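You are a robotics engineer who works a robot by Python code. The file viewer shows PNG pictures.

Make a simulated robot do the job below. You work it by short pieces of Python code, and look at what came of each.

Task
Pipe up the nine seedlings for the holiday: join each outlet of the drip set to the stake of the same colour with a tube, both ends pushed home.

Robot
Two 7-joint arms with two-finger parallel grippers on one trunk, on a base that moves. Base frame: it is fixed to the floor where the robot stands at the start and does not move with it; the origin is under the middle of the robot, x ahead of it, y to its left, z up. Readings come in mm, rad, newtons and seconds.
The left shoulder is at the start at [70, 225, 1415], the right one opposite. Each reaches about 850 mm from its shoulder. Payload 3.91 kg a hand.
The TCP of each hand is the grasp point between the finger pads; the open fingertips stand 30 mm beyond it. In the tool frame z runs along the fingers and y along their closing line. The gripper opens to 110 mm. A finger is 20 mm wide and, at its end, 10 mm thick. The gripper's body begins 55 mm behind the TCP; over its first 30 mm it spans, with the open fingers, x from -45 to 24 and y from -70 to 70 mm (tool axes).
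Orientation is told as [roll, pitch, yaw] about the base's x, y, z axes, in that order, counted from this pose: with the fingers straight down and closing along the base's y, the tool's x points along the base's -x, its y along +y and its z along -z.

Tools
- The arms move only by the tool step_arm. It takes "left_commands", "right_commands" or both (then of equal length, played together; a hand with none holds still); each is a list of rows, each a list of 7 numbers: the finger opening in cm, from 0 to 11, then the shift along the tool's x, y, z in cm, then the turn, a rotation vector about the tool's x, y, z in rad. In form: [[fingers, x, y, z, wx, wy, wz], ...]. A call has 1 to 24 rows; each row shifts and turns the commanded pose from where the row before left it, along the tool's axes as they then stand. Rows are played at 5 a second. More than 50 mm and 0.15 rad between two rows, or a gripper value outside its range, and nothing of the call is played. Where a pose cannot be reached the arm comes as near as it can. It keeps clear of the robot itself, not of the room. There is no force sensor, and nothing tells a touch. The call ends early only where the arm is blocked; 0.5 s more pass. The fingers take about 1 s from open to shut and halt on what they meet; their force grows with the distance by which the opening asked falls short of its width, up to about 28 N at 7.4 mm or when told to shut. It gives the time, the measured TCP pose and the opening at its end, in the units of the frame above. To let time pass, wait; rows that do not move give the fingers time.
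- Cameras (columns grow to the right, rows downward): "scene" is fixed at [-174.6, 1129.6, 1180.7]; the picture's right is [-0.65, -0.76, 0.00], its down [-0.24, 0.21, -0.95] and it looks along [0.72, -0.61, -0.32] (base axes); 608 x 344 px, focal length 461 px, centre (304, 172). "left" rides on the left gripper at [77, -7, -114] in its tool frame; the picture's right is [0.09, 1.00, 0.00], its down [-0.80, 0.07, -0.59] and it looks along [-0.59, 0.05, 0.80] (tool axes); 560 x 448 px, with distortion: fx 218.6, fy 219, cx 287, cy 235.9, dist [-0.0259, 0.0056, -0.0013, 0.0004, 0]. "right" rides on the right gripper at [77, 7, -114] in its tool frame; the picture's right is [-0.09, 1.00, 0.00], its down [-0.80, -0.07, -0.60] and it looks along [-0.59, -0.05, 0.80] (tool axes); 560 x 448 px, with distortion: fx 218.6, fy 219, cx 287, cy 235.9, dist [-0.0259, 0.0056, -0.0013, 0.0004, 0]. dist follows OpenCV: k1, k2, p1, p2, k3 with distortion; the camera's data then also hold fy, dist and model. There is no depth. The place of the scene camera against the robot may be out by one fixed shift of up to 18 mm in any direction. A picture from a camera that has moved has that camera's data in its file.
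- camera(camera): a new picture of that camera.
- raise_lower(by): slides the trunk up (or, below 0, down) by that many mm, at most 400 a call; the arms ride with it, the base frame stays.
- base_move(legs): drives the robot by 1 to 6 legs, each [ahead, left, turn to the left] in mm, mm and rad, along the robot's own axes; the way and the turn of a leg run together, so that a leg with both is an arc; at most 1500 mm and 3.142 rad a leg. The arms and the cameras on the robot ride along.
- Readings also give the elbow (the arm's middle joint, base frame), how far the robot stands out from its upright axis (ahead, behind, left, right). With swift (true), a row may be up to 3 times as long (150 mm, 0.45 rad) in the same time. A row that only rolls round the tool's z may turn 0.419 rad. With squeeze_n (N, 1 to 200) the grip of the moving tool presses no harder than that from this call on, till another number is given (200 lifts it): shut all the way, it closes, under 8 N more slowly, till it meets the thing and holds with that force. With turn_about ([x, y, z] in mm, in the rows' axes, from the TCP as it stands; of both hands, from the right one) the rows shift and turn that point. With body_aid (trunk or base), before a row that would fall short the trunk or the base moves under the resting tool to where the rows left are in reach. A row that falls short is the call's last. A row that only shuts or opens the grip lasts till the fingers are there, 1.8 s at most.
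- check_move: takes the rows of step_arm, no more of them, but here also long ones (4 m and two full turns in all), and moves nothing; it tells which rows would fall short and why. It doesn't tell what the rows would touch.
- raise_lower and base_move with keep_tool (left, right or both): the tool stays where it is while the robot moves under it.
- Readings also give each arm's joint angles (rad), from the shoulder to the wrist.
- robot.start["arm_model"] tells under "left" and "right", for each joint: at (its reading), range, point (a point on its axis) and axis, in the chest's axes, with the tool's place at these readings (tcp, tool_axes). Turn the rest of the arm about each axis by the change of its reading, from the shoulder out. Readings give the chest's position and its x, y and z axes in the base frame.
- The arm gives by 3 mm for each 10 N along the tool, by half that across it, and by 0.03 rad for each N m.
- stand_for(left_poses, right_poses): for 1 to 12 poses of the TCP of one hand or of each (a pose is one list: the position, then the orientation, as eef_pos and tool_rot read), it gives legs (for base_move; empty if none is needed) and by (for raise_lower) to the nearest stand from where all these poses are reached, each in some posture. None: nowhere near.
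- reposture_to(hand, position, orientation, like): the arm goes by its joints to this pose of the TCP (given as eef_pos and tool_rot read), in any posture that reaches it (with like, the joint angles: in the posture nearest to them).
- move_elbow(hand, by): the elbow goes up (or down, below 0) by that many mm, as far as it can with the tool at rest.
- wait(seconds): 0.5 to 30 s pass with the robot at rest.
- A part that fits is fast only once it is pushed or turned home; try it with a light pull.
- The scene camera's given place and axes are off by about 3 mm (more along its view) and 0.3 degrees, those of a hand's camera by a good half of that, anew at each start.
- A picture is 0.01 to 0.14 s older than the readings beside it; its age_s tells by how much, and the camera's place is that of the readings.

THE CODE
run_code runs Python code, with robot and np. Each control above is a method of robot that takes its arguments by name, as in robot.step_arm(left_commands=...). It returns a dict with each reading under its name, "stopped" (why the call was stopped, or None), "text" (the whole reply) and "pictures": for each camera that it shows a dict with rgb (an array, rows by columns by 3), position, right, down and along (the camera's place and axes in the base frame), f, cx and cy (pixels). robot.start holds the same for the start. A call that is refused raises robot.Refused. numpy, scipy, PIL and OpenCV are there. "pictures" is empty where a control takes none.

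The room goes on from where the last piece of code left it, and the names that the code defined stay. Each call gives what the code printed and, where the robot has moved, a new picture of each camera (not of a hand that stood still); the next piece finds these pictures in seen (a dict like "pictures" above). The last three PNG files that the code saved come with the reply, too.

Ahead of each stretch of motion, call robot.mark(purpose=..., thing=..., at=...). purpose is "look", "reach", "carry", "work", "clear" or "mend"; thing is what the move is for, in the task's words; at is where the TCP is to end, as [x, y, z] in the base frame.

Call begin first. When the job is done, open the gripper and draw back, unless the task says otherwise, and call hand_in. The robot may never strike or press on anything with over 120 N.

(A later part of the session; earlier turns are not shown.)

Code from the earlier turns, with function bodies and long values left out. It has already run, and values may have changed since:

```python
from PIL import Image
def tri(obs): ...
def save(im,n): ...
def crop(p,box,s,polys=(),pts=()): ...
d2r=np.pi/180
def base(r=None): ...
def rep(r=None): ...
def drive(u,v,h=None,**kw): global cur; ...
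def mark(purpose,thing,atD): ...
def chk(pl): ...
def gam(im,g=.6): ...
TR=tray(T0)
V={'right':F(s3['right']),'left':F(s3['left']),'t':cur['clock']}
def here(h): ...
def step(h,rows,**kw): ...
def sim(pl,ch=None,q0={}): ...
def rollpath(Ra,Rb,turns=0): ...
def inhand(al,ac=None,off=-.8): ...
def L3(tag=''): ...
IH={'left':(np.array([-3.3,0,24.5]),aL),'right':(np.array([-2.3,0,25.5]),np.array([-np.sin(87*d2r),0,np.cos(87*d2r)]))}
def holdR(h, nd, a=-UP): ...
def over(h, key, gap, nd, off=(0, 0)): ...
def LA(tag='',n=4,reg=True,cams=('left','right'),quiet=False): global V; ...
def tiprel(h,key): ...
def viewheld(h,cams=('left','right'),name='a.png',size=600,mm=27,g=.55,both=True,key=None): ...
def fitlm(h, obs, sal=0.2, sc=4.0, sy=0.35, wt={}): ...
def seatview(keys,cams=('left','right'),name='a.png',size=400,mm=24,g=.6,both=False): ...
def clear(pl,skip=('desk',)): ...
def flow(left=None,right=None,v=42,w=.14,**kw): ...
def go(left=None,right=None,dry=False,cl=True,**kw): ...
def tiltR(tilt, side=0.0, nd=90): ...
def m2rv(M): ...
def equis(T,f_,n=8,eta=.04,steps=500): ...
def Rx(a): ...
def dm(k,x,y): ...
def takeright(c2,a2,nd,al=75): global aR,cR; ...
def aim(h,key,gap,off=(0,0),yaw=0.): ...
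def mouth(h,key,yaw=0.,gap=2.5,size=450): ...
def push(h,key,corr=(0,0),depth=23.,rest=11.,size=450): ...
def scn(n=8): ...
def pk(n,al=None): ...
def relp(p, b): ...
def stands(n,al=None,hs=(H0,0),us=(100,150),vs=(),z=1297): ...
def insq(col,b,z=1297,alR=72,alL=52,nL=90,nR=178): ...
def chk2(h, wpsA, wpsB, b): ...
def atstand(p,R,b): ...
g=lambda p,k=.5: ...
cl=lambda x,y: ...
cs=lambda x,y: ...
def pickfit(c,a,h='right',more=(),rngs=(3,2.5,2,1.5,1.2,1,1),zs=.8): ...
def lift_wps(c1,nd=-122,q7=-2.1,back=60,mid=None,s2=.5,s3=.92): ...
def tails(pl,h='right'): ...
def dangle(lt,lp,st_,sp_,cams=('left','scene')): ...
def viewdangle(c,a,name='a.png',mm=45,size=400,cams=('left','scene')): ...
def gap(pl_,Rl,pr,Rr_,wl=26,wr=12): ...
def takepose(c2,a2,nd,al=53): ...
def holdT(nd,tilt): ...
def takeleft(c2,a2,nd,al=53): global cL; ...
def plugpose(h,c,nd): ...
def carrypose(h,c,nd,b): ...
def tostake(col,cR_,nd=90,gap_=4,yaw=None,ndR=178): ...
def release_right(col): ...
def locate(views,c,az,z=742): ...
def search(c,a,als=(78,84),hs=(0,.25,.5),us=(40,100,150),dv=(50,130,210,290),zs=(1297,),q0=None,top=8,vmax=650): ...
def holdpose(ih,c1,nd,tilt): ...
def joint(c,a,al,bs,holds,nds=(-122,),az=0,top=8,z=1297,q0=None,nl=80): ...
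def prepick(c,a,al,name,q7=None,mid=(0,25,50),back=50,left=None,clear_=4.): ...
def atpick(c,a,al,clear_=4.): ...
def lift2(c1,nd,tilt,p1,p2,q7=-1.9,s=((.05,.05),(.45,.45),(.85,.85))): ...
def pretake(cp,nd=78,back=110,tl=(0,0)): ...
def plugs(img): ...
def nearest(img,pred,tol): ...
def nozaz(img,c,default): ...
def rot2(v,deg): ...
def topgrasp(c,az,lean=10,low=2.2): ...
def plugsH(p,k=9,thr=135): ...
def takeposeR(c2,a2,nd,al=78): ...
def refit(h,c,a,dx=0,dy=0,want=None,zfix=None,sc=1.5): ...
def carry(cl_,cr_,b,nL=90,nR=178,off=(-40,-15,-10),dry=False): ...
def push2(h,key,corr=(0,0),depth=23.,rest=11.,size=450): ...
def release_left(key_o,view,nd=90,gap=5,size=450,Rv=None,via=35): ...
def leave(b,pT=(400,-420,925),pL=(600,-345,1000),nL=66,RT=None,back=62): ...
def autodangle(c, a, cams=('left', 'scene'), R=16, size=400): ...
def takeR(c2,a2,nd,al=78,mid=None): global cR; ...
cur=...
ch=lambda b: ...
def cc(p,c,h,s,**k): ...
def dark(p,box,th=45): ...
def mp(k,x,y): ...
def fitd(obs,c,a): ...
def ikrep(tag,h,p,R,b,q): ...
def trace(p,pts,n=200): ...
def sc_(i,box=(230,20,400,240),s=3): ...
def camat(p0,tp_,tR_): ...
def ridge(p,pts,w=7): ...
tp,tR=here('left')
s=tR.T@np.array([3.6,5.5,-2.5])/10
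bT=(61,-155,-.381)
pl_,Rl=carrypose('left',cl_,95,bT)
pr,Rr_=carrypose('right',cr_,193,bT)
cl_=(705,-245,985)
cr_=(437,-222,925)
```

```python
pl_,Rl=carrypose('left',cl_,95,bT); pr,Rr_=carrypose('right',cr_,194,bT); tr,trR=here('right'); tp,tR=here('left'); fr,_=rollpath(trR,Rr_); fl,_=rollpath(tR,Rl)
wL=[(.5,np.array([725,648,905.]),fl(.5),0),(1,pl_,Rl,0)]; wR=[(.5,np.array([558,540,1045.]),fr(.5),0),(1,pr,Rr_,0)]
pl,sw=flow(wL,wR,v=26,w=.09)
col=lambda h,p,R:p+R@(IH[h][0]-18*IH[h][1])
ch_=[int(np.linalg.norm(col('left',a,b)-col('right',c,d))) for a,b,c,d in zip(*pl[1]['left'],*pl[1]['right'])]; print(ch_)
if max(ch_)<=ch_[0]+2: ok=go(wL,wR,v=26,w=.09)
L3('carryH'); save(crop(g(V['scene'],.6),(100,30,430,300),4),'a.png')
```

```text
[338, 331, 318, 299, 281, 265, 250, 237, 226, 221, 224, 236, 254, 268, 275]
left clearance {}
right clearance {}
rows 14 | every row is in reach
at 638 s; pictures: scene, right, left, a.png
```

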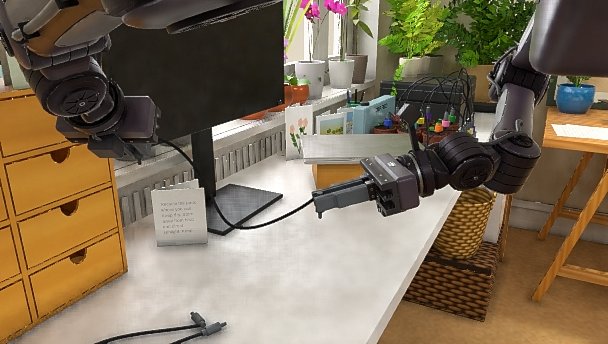

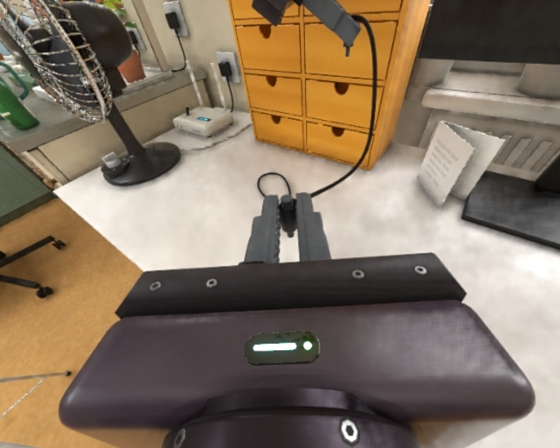

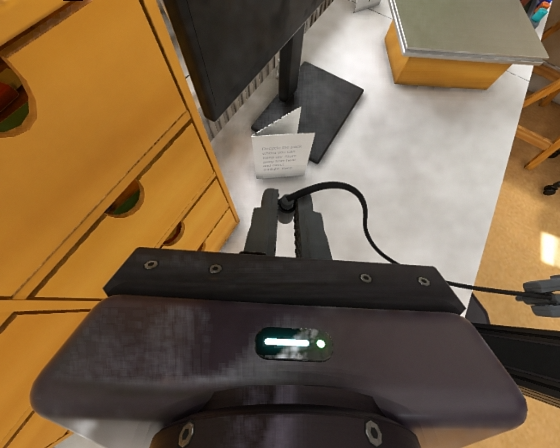

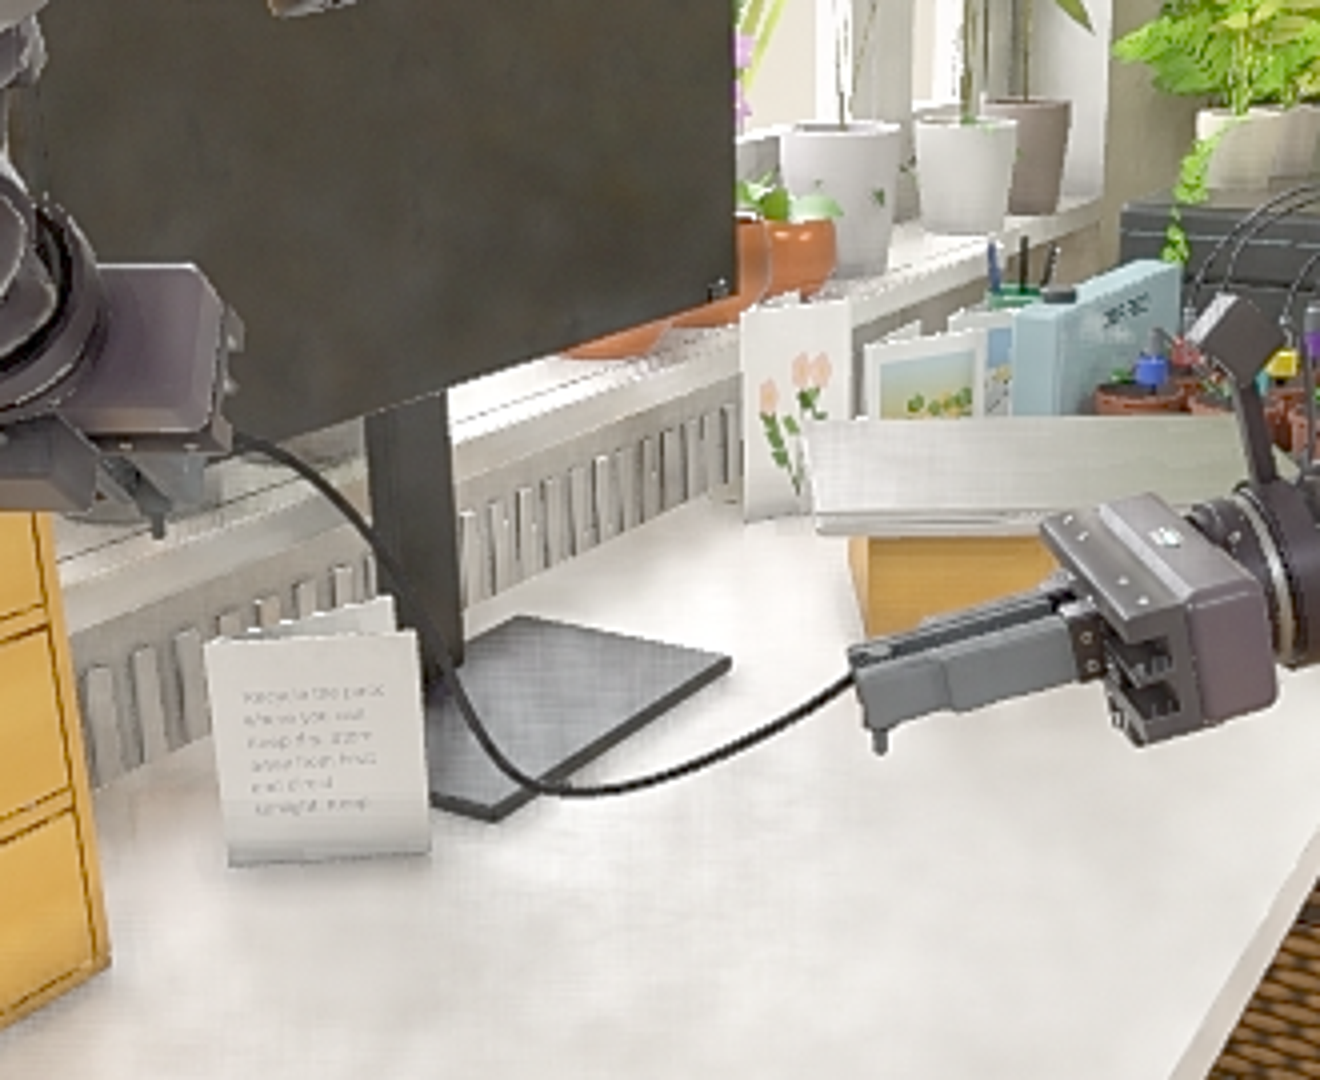

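```python
Rd=trace(0,[(312,195),(335,184),(355,168),(368,145),(374,110),(375,60)])
b=min([tri([(V['scene'],100+580/4-.4,30+793/4-.4),(V['right'],*l)]) for l in Rd],key=lambda r:sum(r[1])); print(b)
if b[0][2]>856:
    mark('carry','tube to the teal stake',plugpose('left',cl_,95)[0])
    drive(*bT); rep(); LA('trayT')
    viewheld('left',size=450,name='a.png'); viewheld('right',size=450,name='b.png')
```

```text
(array([638.3, 592.8, 867.3]), [0.0, 0.0])
left [ 703.7 -231.4 1003.3] z [ 0.07 -0.8  -0.59] w 11.6 q [1.148, 0.913, -1.351, 1.398, -0.66, 0.356, -2.19] el [ 460.6  162.8 1221.7]
right [ 414.9 -229.7  933.2] z [ 0.94  0.24 -0.23] w 11.8 q [0.365, 0.557, -1.723, 1.946, 0.949, -0.347, -2.787] el [  74.6 -559.2 1052.7]
base [54.435, -161.082, -0.373] chest z 1298.5 stopped None t 641.5
left reg [0.29, -0.45, -1.29, 1.86, 1.71, -0.78, -0.09] inliers 563 / 614 rms 0.31 18
right reg [-0.37, -1.64, -0.81, 0.03, -1.52, -0.16, -0.17] inliers 327 / 371 rms 0.31 9
at 642 s; pictures: scene, right, left, a.png, b.png
```

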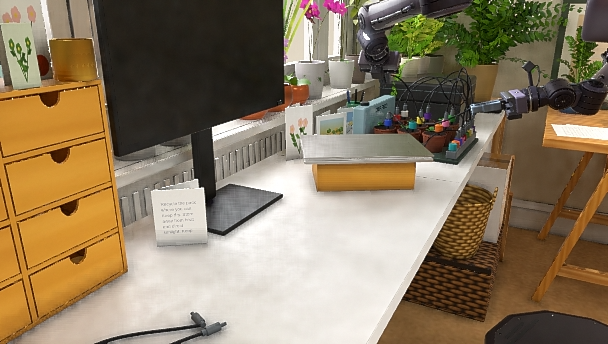

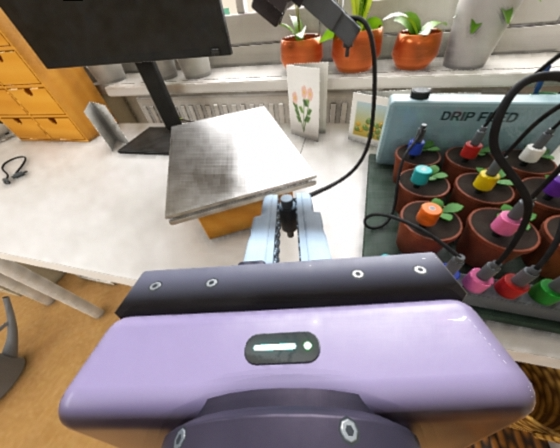

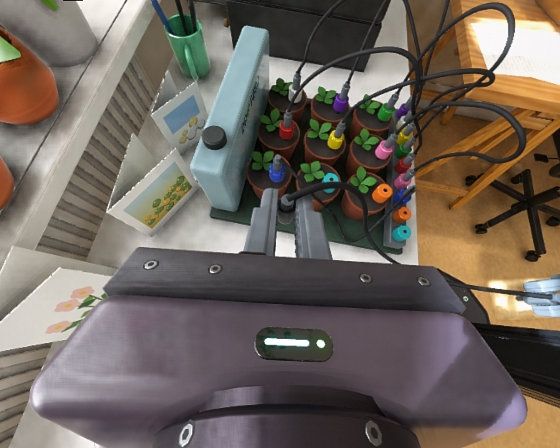

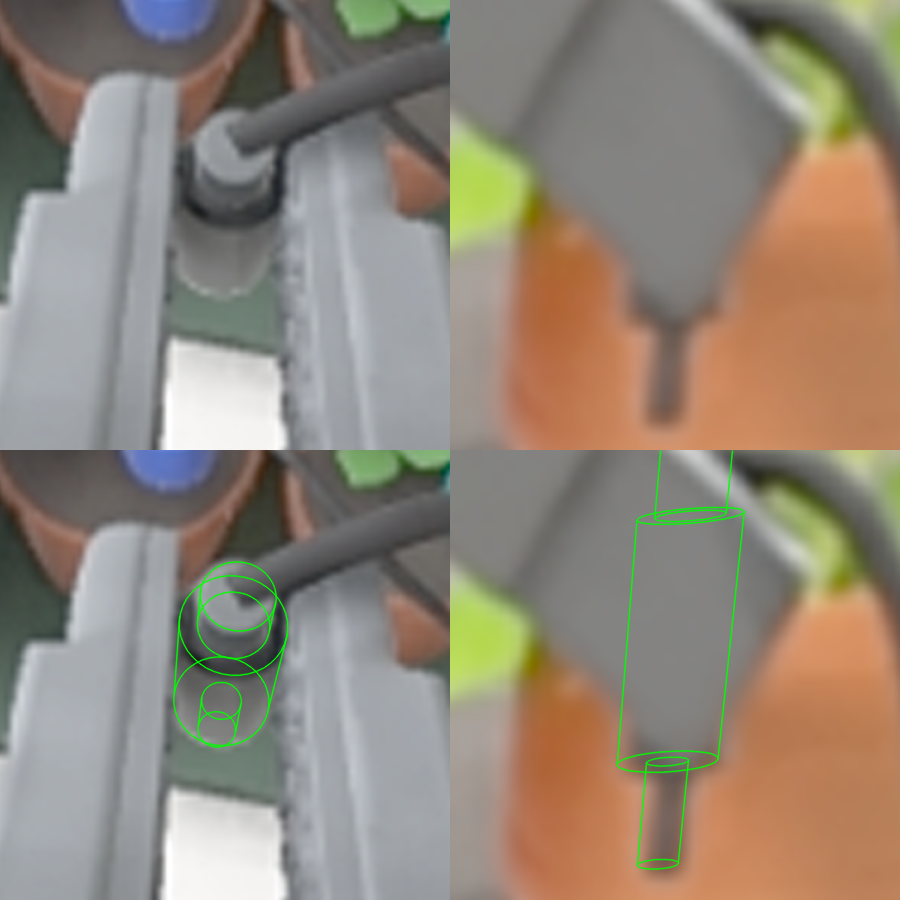

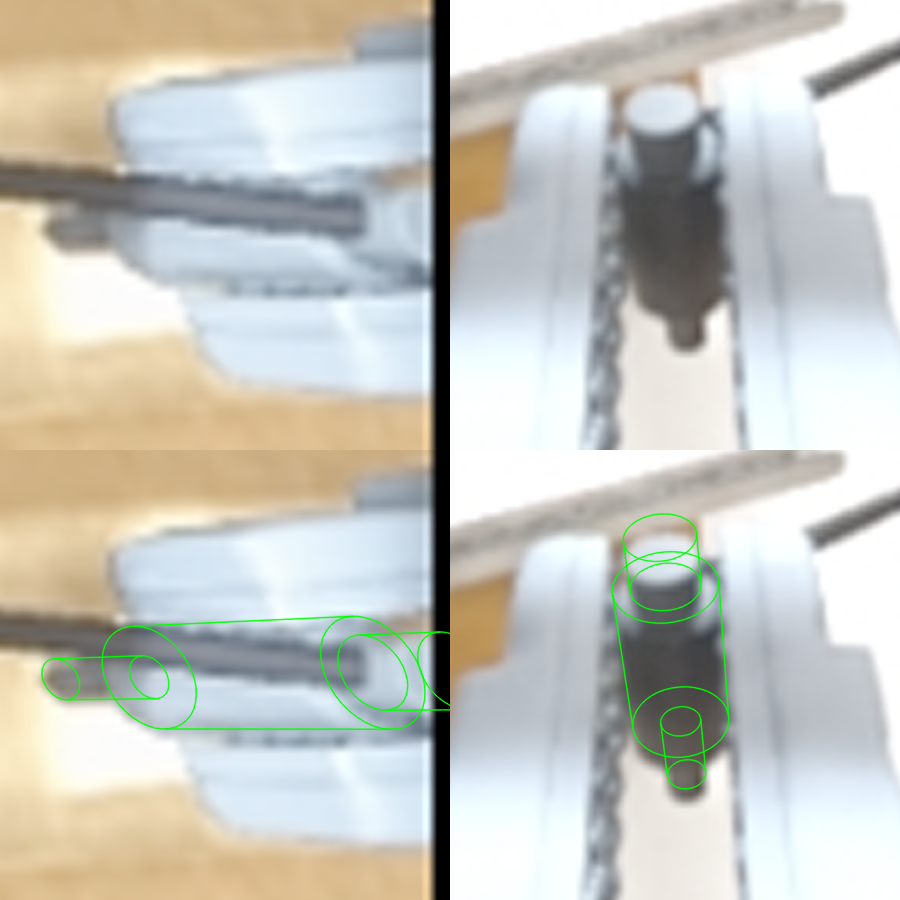

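```python
fitlm('left',{'left':{'ring':(230,222),'bot':(221,294)},'right':{'tip':(213,425),'bot':(224,325)}},sal=.06)
fitlm('right',{'right':{'ring':(216,188),'bot':(231,317),'tip':(237,350)},'left':{'tip':(47,228),'bot':(108,222)}},sal=.08)
viewheld('left',size=450,name='a.png'); viewheld('right',size=450,name='b.png')
for nd in(95,105):
    ps,Rs=over('left','s_teal',-22,nd); clear(({}, {'left':([ps],[Rs])}))
```

```text
left in hand [-4.6  0.5 24.8] alpha 53.0 ay 0.011 shoulder beyond pad 3.9 res [-0.1, 0.0, -0.2, -0.3, -0.1, -0.1, -0.4, 0.2]
right in hand [-5.3 -0.2 23.2] alpha 76.4 ay 0.003 shoulder beyond pad 5.2 res [0.3, -0.2, 0.4, 0.5, 0.0, -0.2, -0.0, 0.1, 0.0, 0.7]
left clearance {'books': '55@0', 'pots': '-19@0'}
left clearance {'books': '56@0', 'pots': '-19@0'}
at 642 s; pictures: a.png, b.png
```

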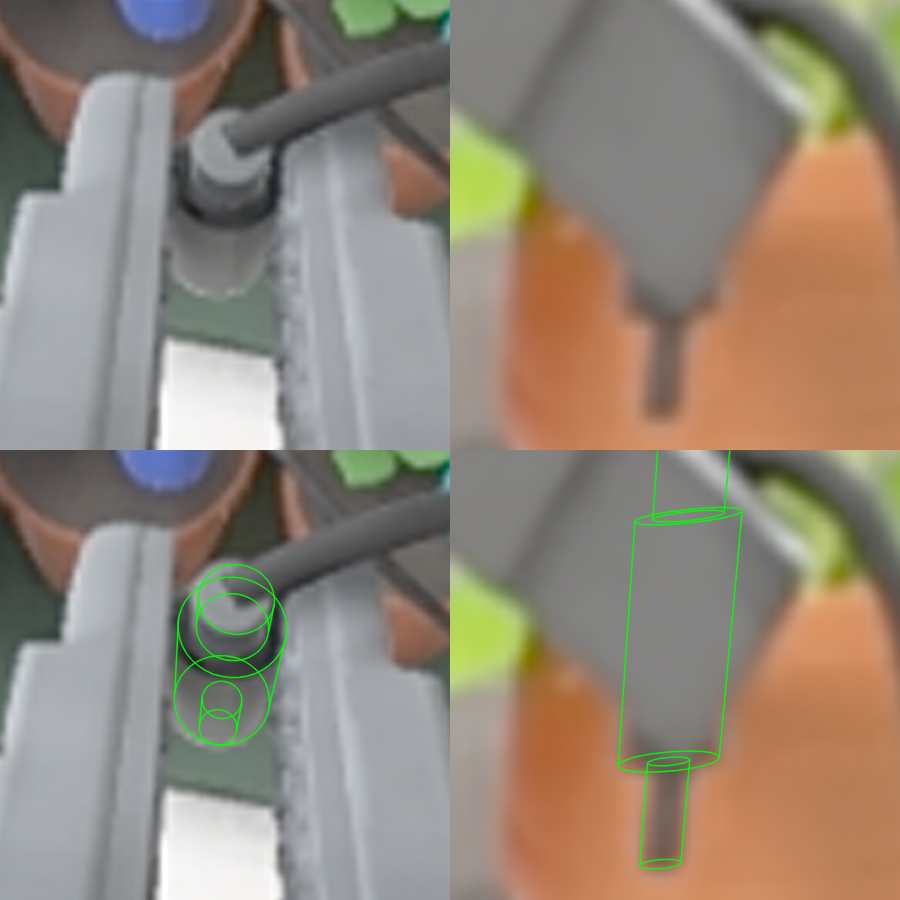

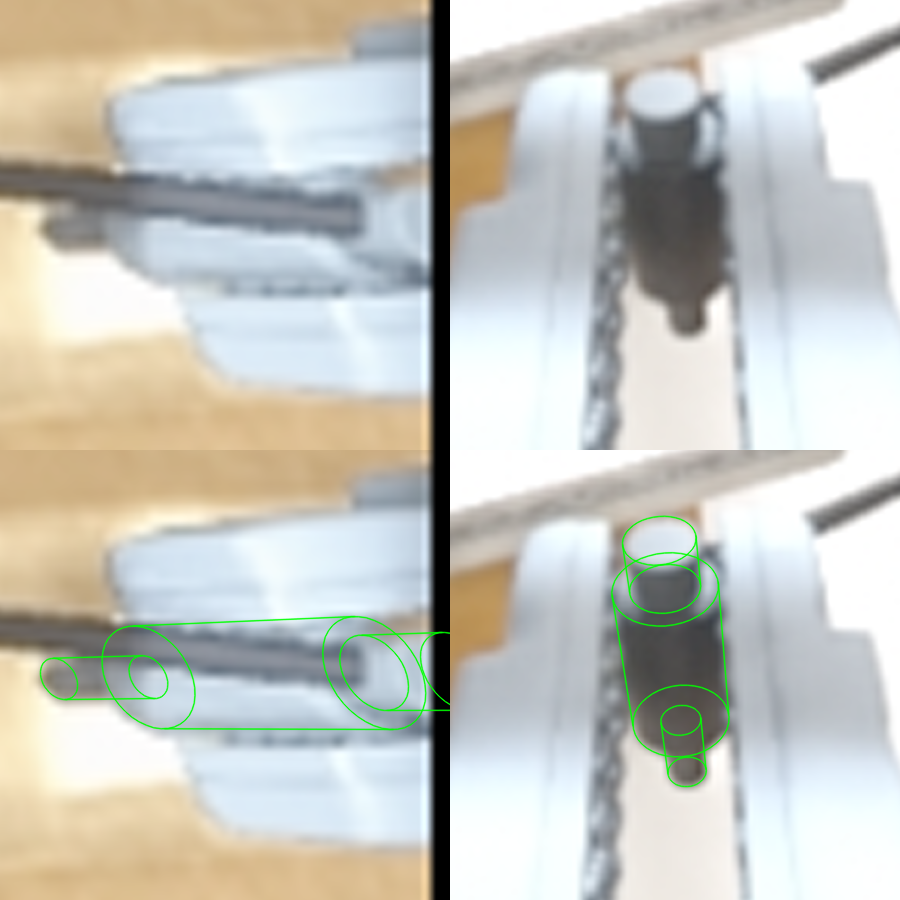

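```python
t=tostake('teal',(422,-240,903),nd=95,gap_=5,ndR=186)
save(np.hstack([np.array(Image.fromarray(gam(V[k]['rgb'],.7)[0:300,200:560]).resize((900,750),Image.BICUBIC)) for k in('left','right')]),'c.png')
```

```text
left clearance {'pots': '8@12'}
right clearance {}
rows 12 | every row is in reach
off left [ 3.  -2.3 -0.6] 0.009
left reg [0.22, 0.8, -0.43, -0.01, 4.94, -1.75, -0.12] inliers 416 / 480 rms 0.33 14
right reg [-0.2, -1.05, -0.64, -0.26, -0.71, -0.82, -0.19] inliers 414 / 481 rms 0.32 15
left tip - s_teal [2.2, -0.91, 4.68] tilt [-0.0, -0.005]
at 645 s; pictures: scene, right, left, a.png, c.png
```

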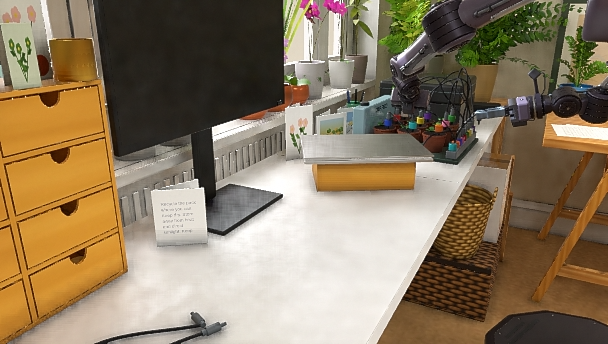

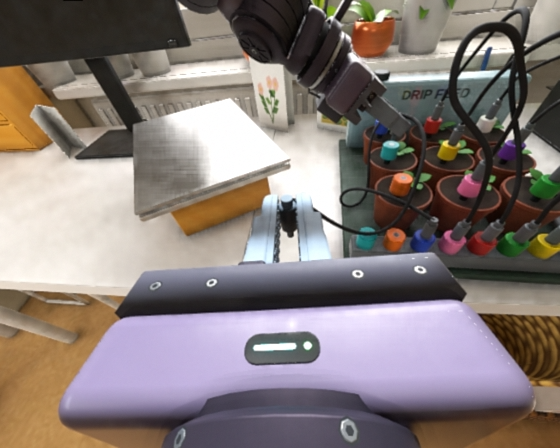

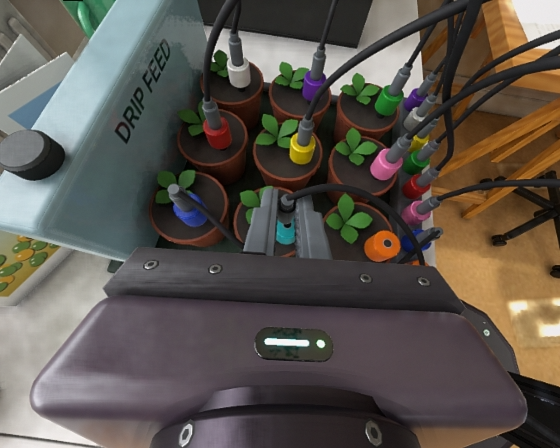

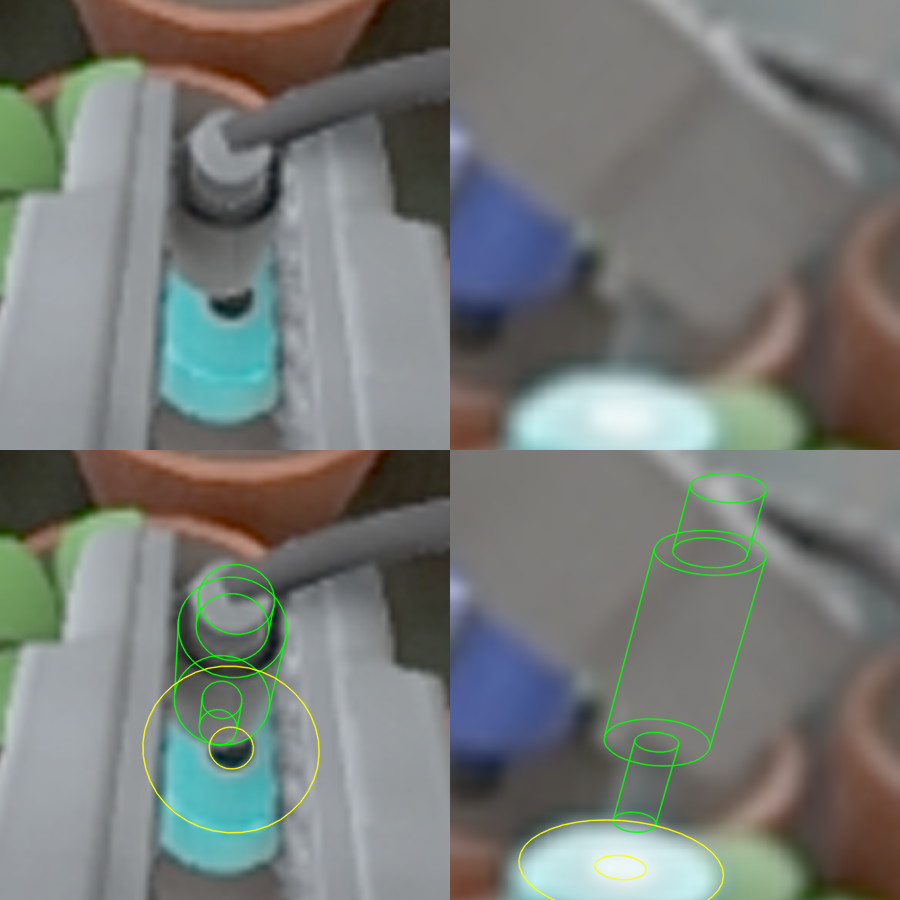

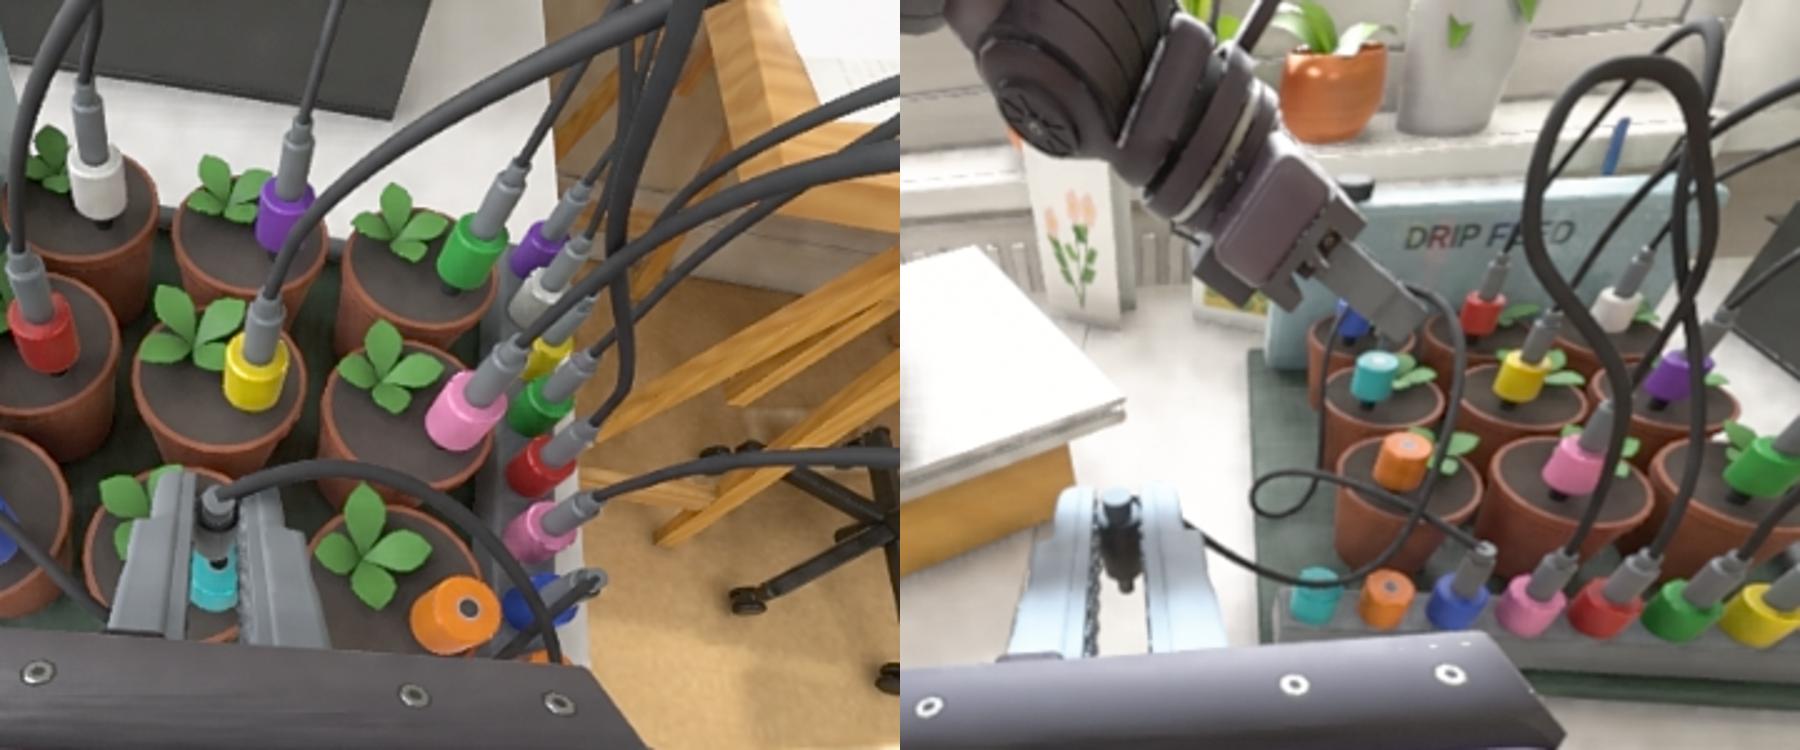

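```python
t=mouth('left','s_teal',gap=3.2,size=500)
```

```text
left tip - s_teal [-0.12, -0.32, 3.84] tilt [-0.004, 0.005]
at 645 s; pictures: scene, a.png
```

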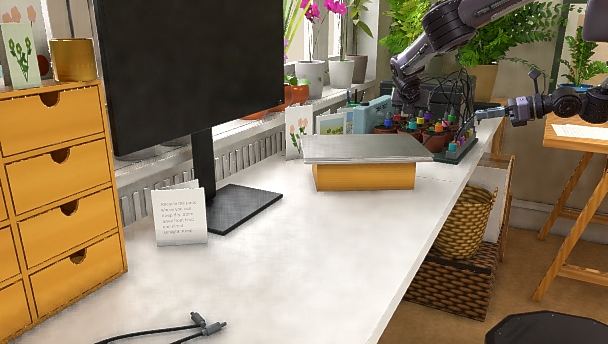

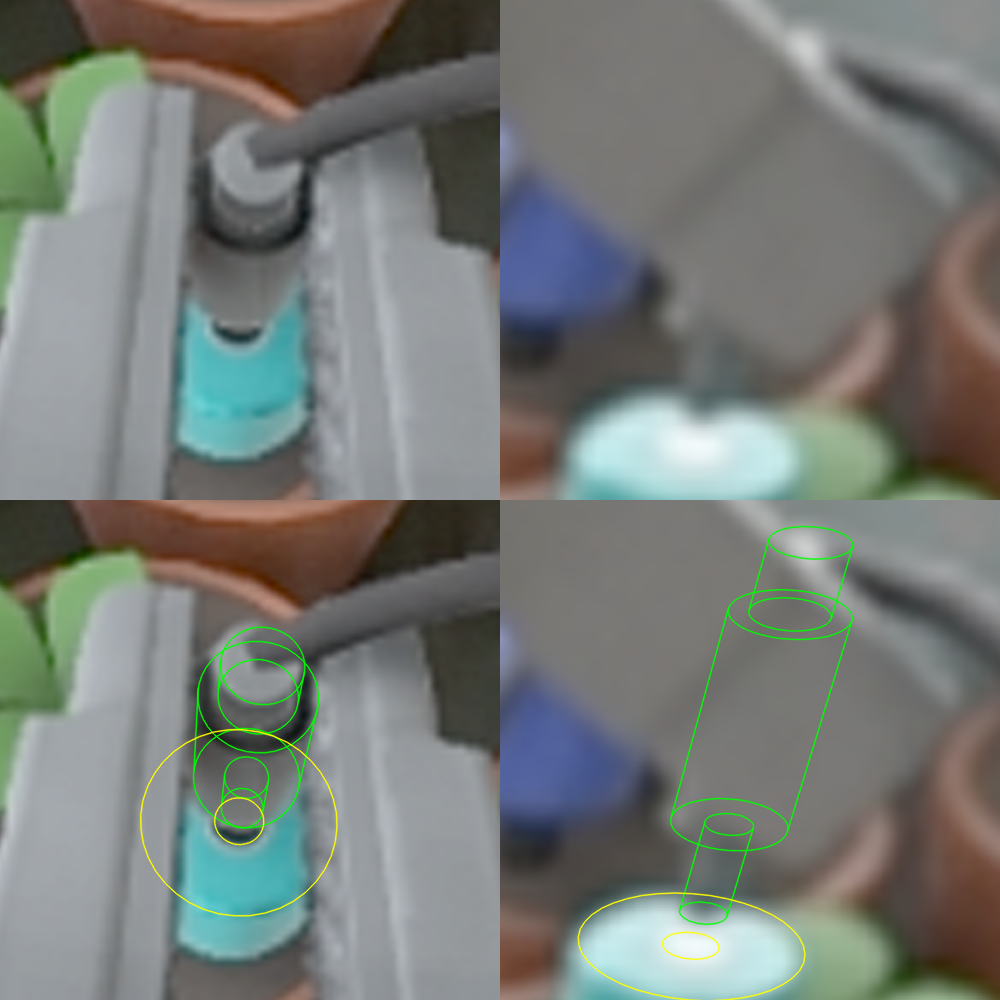

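```python
t=push2('left','s_teal',corr=(0.1,0.0),size=500)
save(np.hstack([np.array(Image.fromarray(gam(V[k]['rgb'],.7)[100:280,260:500]).resize((900,675),Image.BICUBIC)) for k in('left','right')]),'c.png')
```

```text
first depth -2.2
left tip - s_teal [-0.74, -0.19, -2.55] tilt [-0.005, -0.0]
width 11.6
at 646 s; pictures: scene, left, a.png, c.png
```

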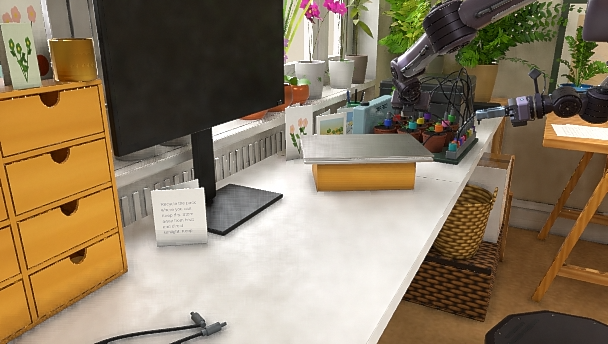

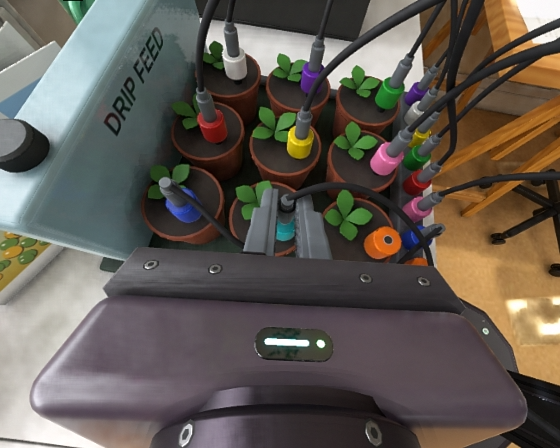

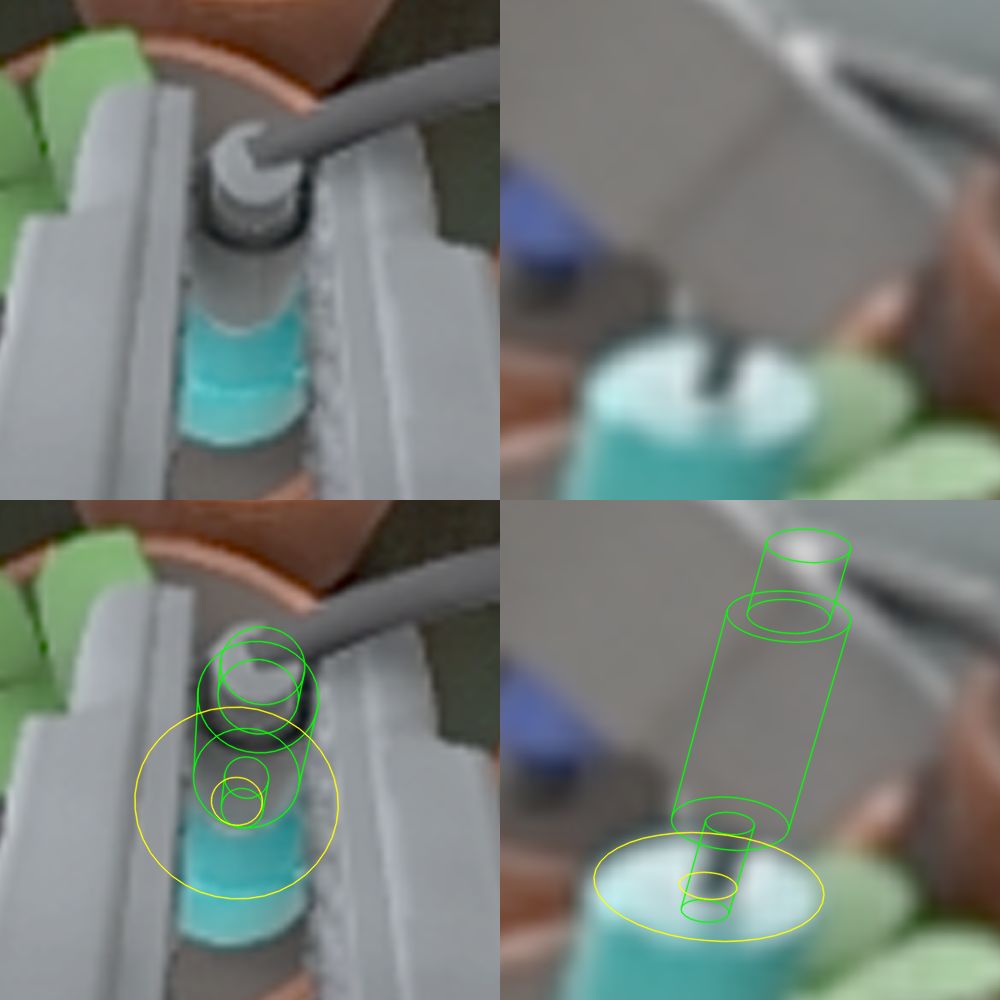

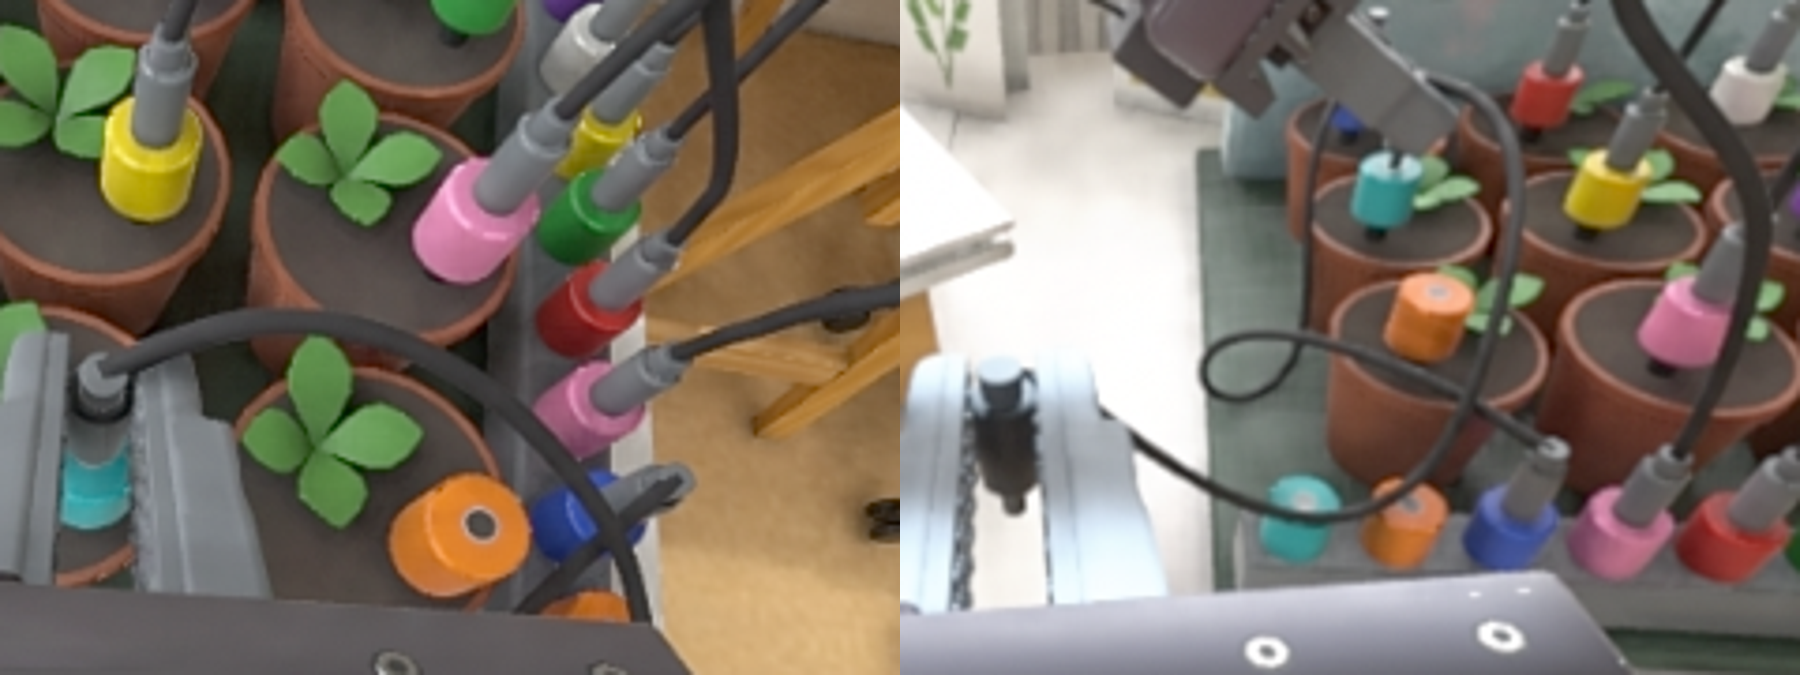

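```python
def finish(h,key,depth=23.,rest=11.,size=500,corr=(0,0)):
    tp,tR=here(h); ds=[np.array([corr[0]/4,corr[1]/4,(-depth+5)/4])]*4+[np.zeros(3)]*2+[np.array([0,0,(depth-rest)/2])]*2
    step(h,[[0,*(tR.T@d/10),0,0,0] for d in ds])
    LA('pushed',n=3,quiet=True); t=tiprel(h,key); print('width',cur[h+'_gripper_width']); viewheld(h,size=size,key=key); return t
t=finish('left','s_teal',corr=(.4,0))
```

```text
left tip - s_teal [-0.6, -0.21, -10.83] tilt [-0.007, 0.003]
width 11.6
at 648 s; pictures: scene, left, a.png
```

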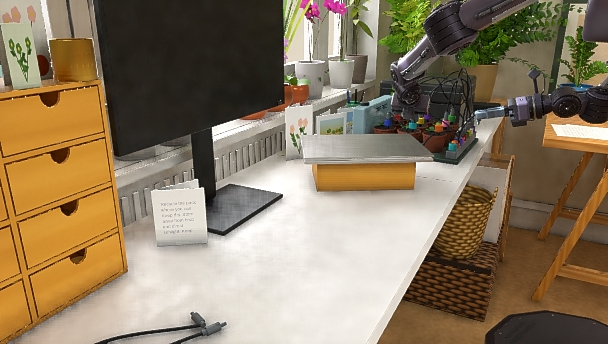

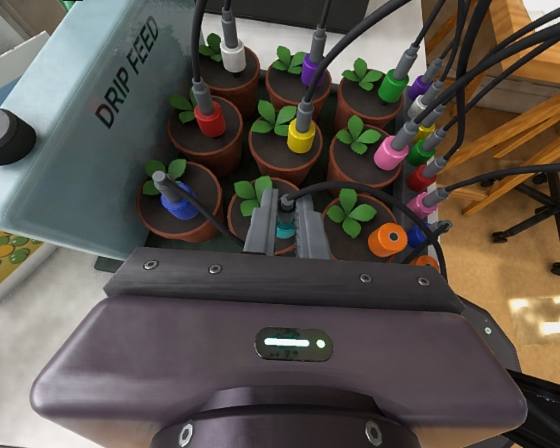

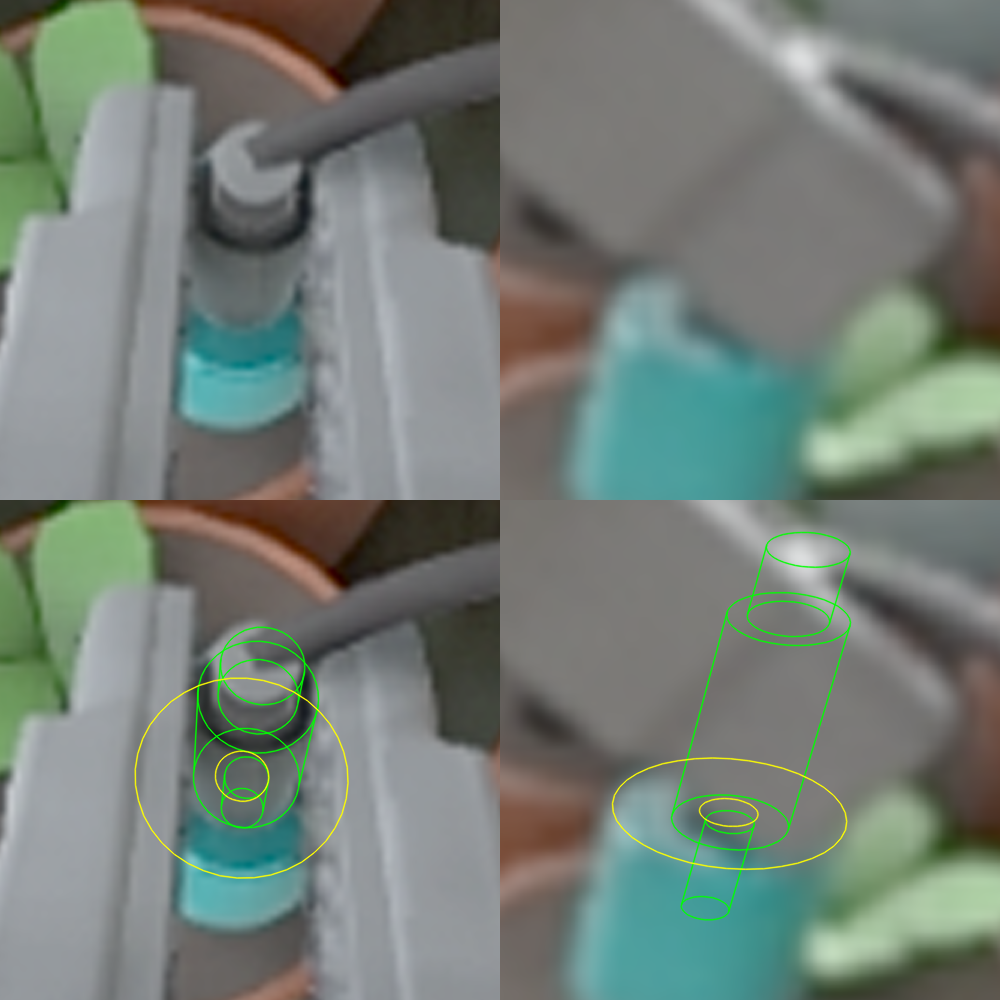

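```python
tp,tR=here('left'); view=np.array([640,-235,935.]); Rv=holdR('left',78)
pF,RF=plugpose('right',(452,-113,912),207); pM,RM=plugpose('right',(492,-255,842),210); pO,RO=over('right','o_teal',5,205)
wL=[(.2,tp-tR[:,2]*48+[0,0,12],tR,2.8),(.45,view,Rv,3),(1,None,None,3)]
wR=[(.08,None,None,0),(.45,pF,RF,0),(.8,pM,RM,0),(1,pO,RO,0)]
pl,sw=flow(wL,wR,v=28,w=.1); print(sw,[int(gap(a,b,c,d,30,12).split()[0]) for a,b,c,d in zip(*pl[1]['left'],*pl[1]['right'])])
print([int(np.linalg.norm(TR['s_teal']+[0,0,29]-col('right',c,d))) for c,d in zip(*pl[1]['right'])]); clear(pl); chk(pl)
sim(({}, {'right':pl[1]['right']}))
```

```text
False [133, 133, 134, 131, 130, 132, 134, 131, 117, 113, 116, 122, 116, 117, 123, 136, 144, 148]
[264, 264, 264, 274, 289, 305, 320, 332, 309, 284, 261, 238, 217, 197, 180, 164, 156, 153]
left clearance {'books': '64@0', 'pots': '-8@0'}
right clearance {'pots': '17@17'}
rows 17 | every row is in reach
right 0 e0.000 [ 0.27  0.5  -1.71  1.87  1.11 -0.33 -2.84] [  61. -539. 1033.]
right 4 e0.000 [ 0.32  0.43 -1.73  1.84  0.98 -0.35 -2.82] [  81. -529. 1030.]
right 8 e0.000 [ 0.45  0.38 -1.7   1.74  0.65 -0.32 -2.65] [ 123. -528. 1040.]
right 12 e0.000 [ 0.52  0.55 -1.67  1.63  0.53 -0.09 -2.45] [ 112. -576. 1067.]
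right 16 e0.000 [ 0.52  0.66 -1.64  1.52  0.54  0.06 -2.33] [  96. -598. 1080.]
right 17 e0.000 [ 0.52  0.66 -1.63  1.51  0.55  0.06 -2.32] [  93. -599. 1081.]
at 648 s; pictures: scene
```

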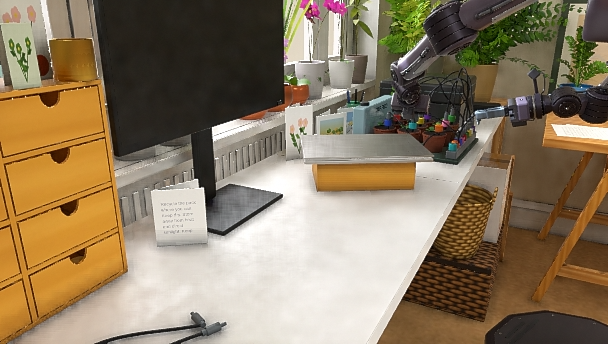

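```python
mark('clear','plug in the teal stake',view); step('left',[[2.6,0,0,0,0,0,0]])
mark('carry','tube, led round the left of the pots to the teal outlet',pF)
ok=go([(.45,tp-tR[:,2]*48+[0,0,12],tR,2.8),(1,view,Rv,3)],[(.15,None,None,0),(1,pF,RF,0)],v=24,w=.09,cl=False)
LA('farT',n=3,quiet=True); seatview(['s_teal'],name='b.png',both=True)
save(np.hstack([np.array(Image.fromarray(gam(V[k]['rgb'],.7)[30:300,200:560]).resize((900,675),Image.BICUBIC)) for k in('left','right')]),'c.png')
```

```text
rows 9 | every row is in reach
at 652 s; pictures: scene, right, left, b.png, c.png
```

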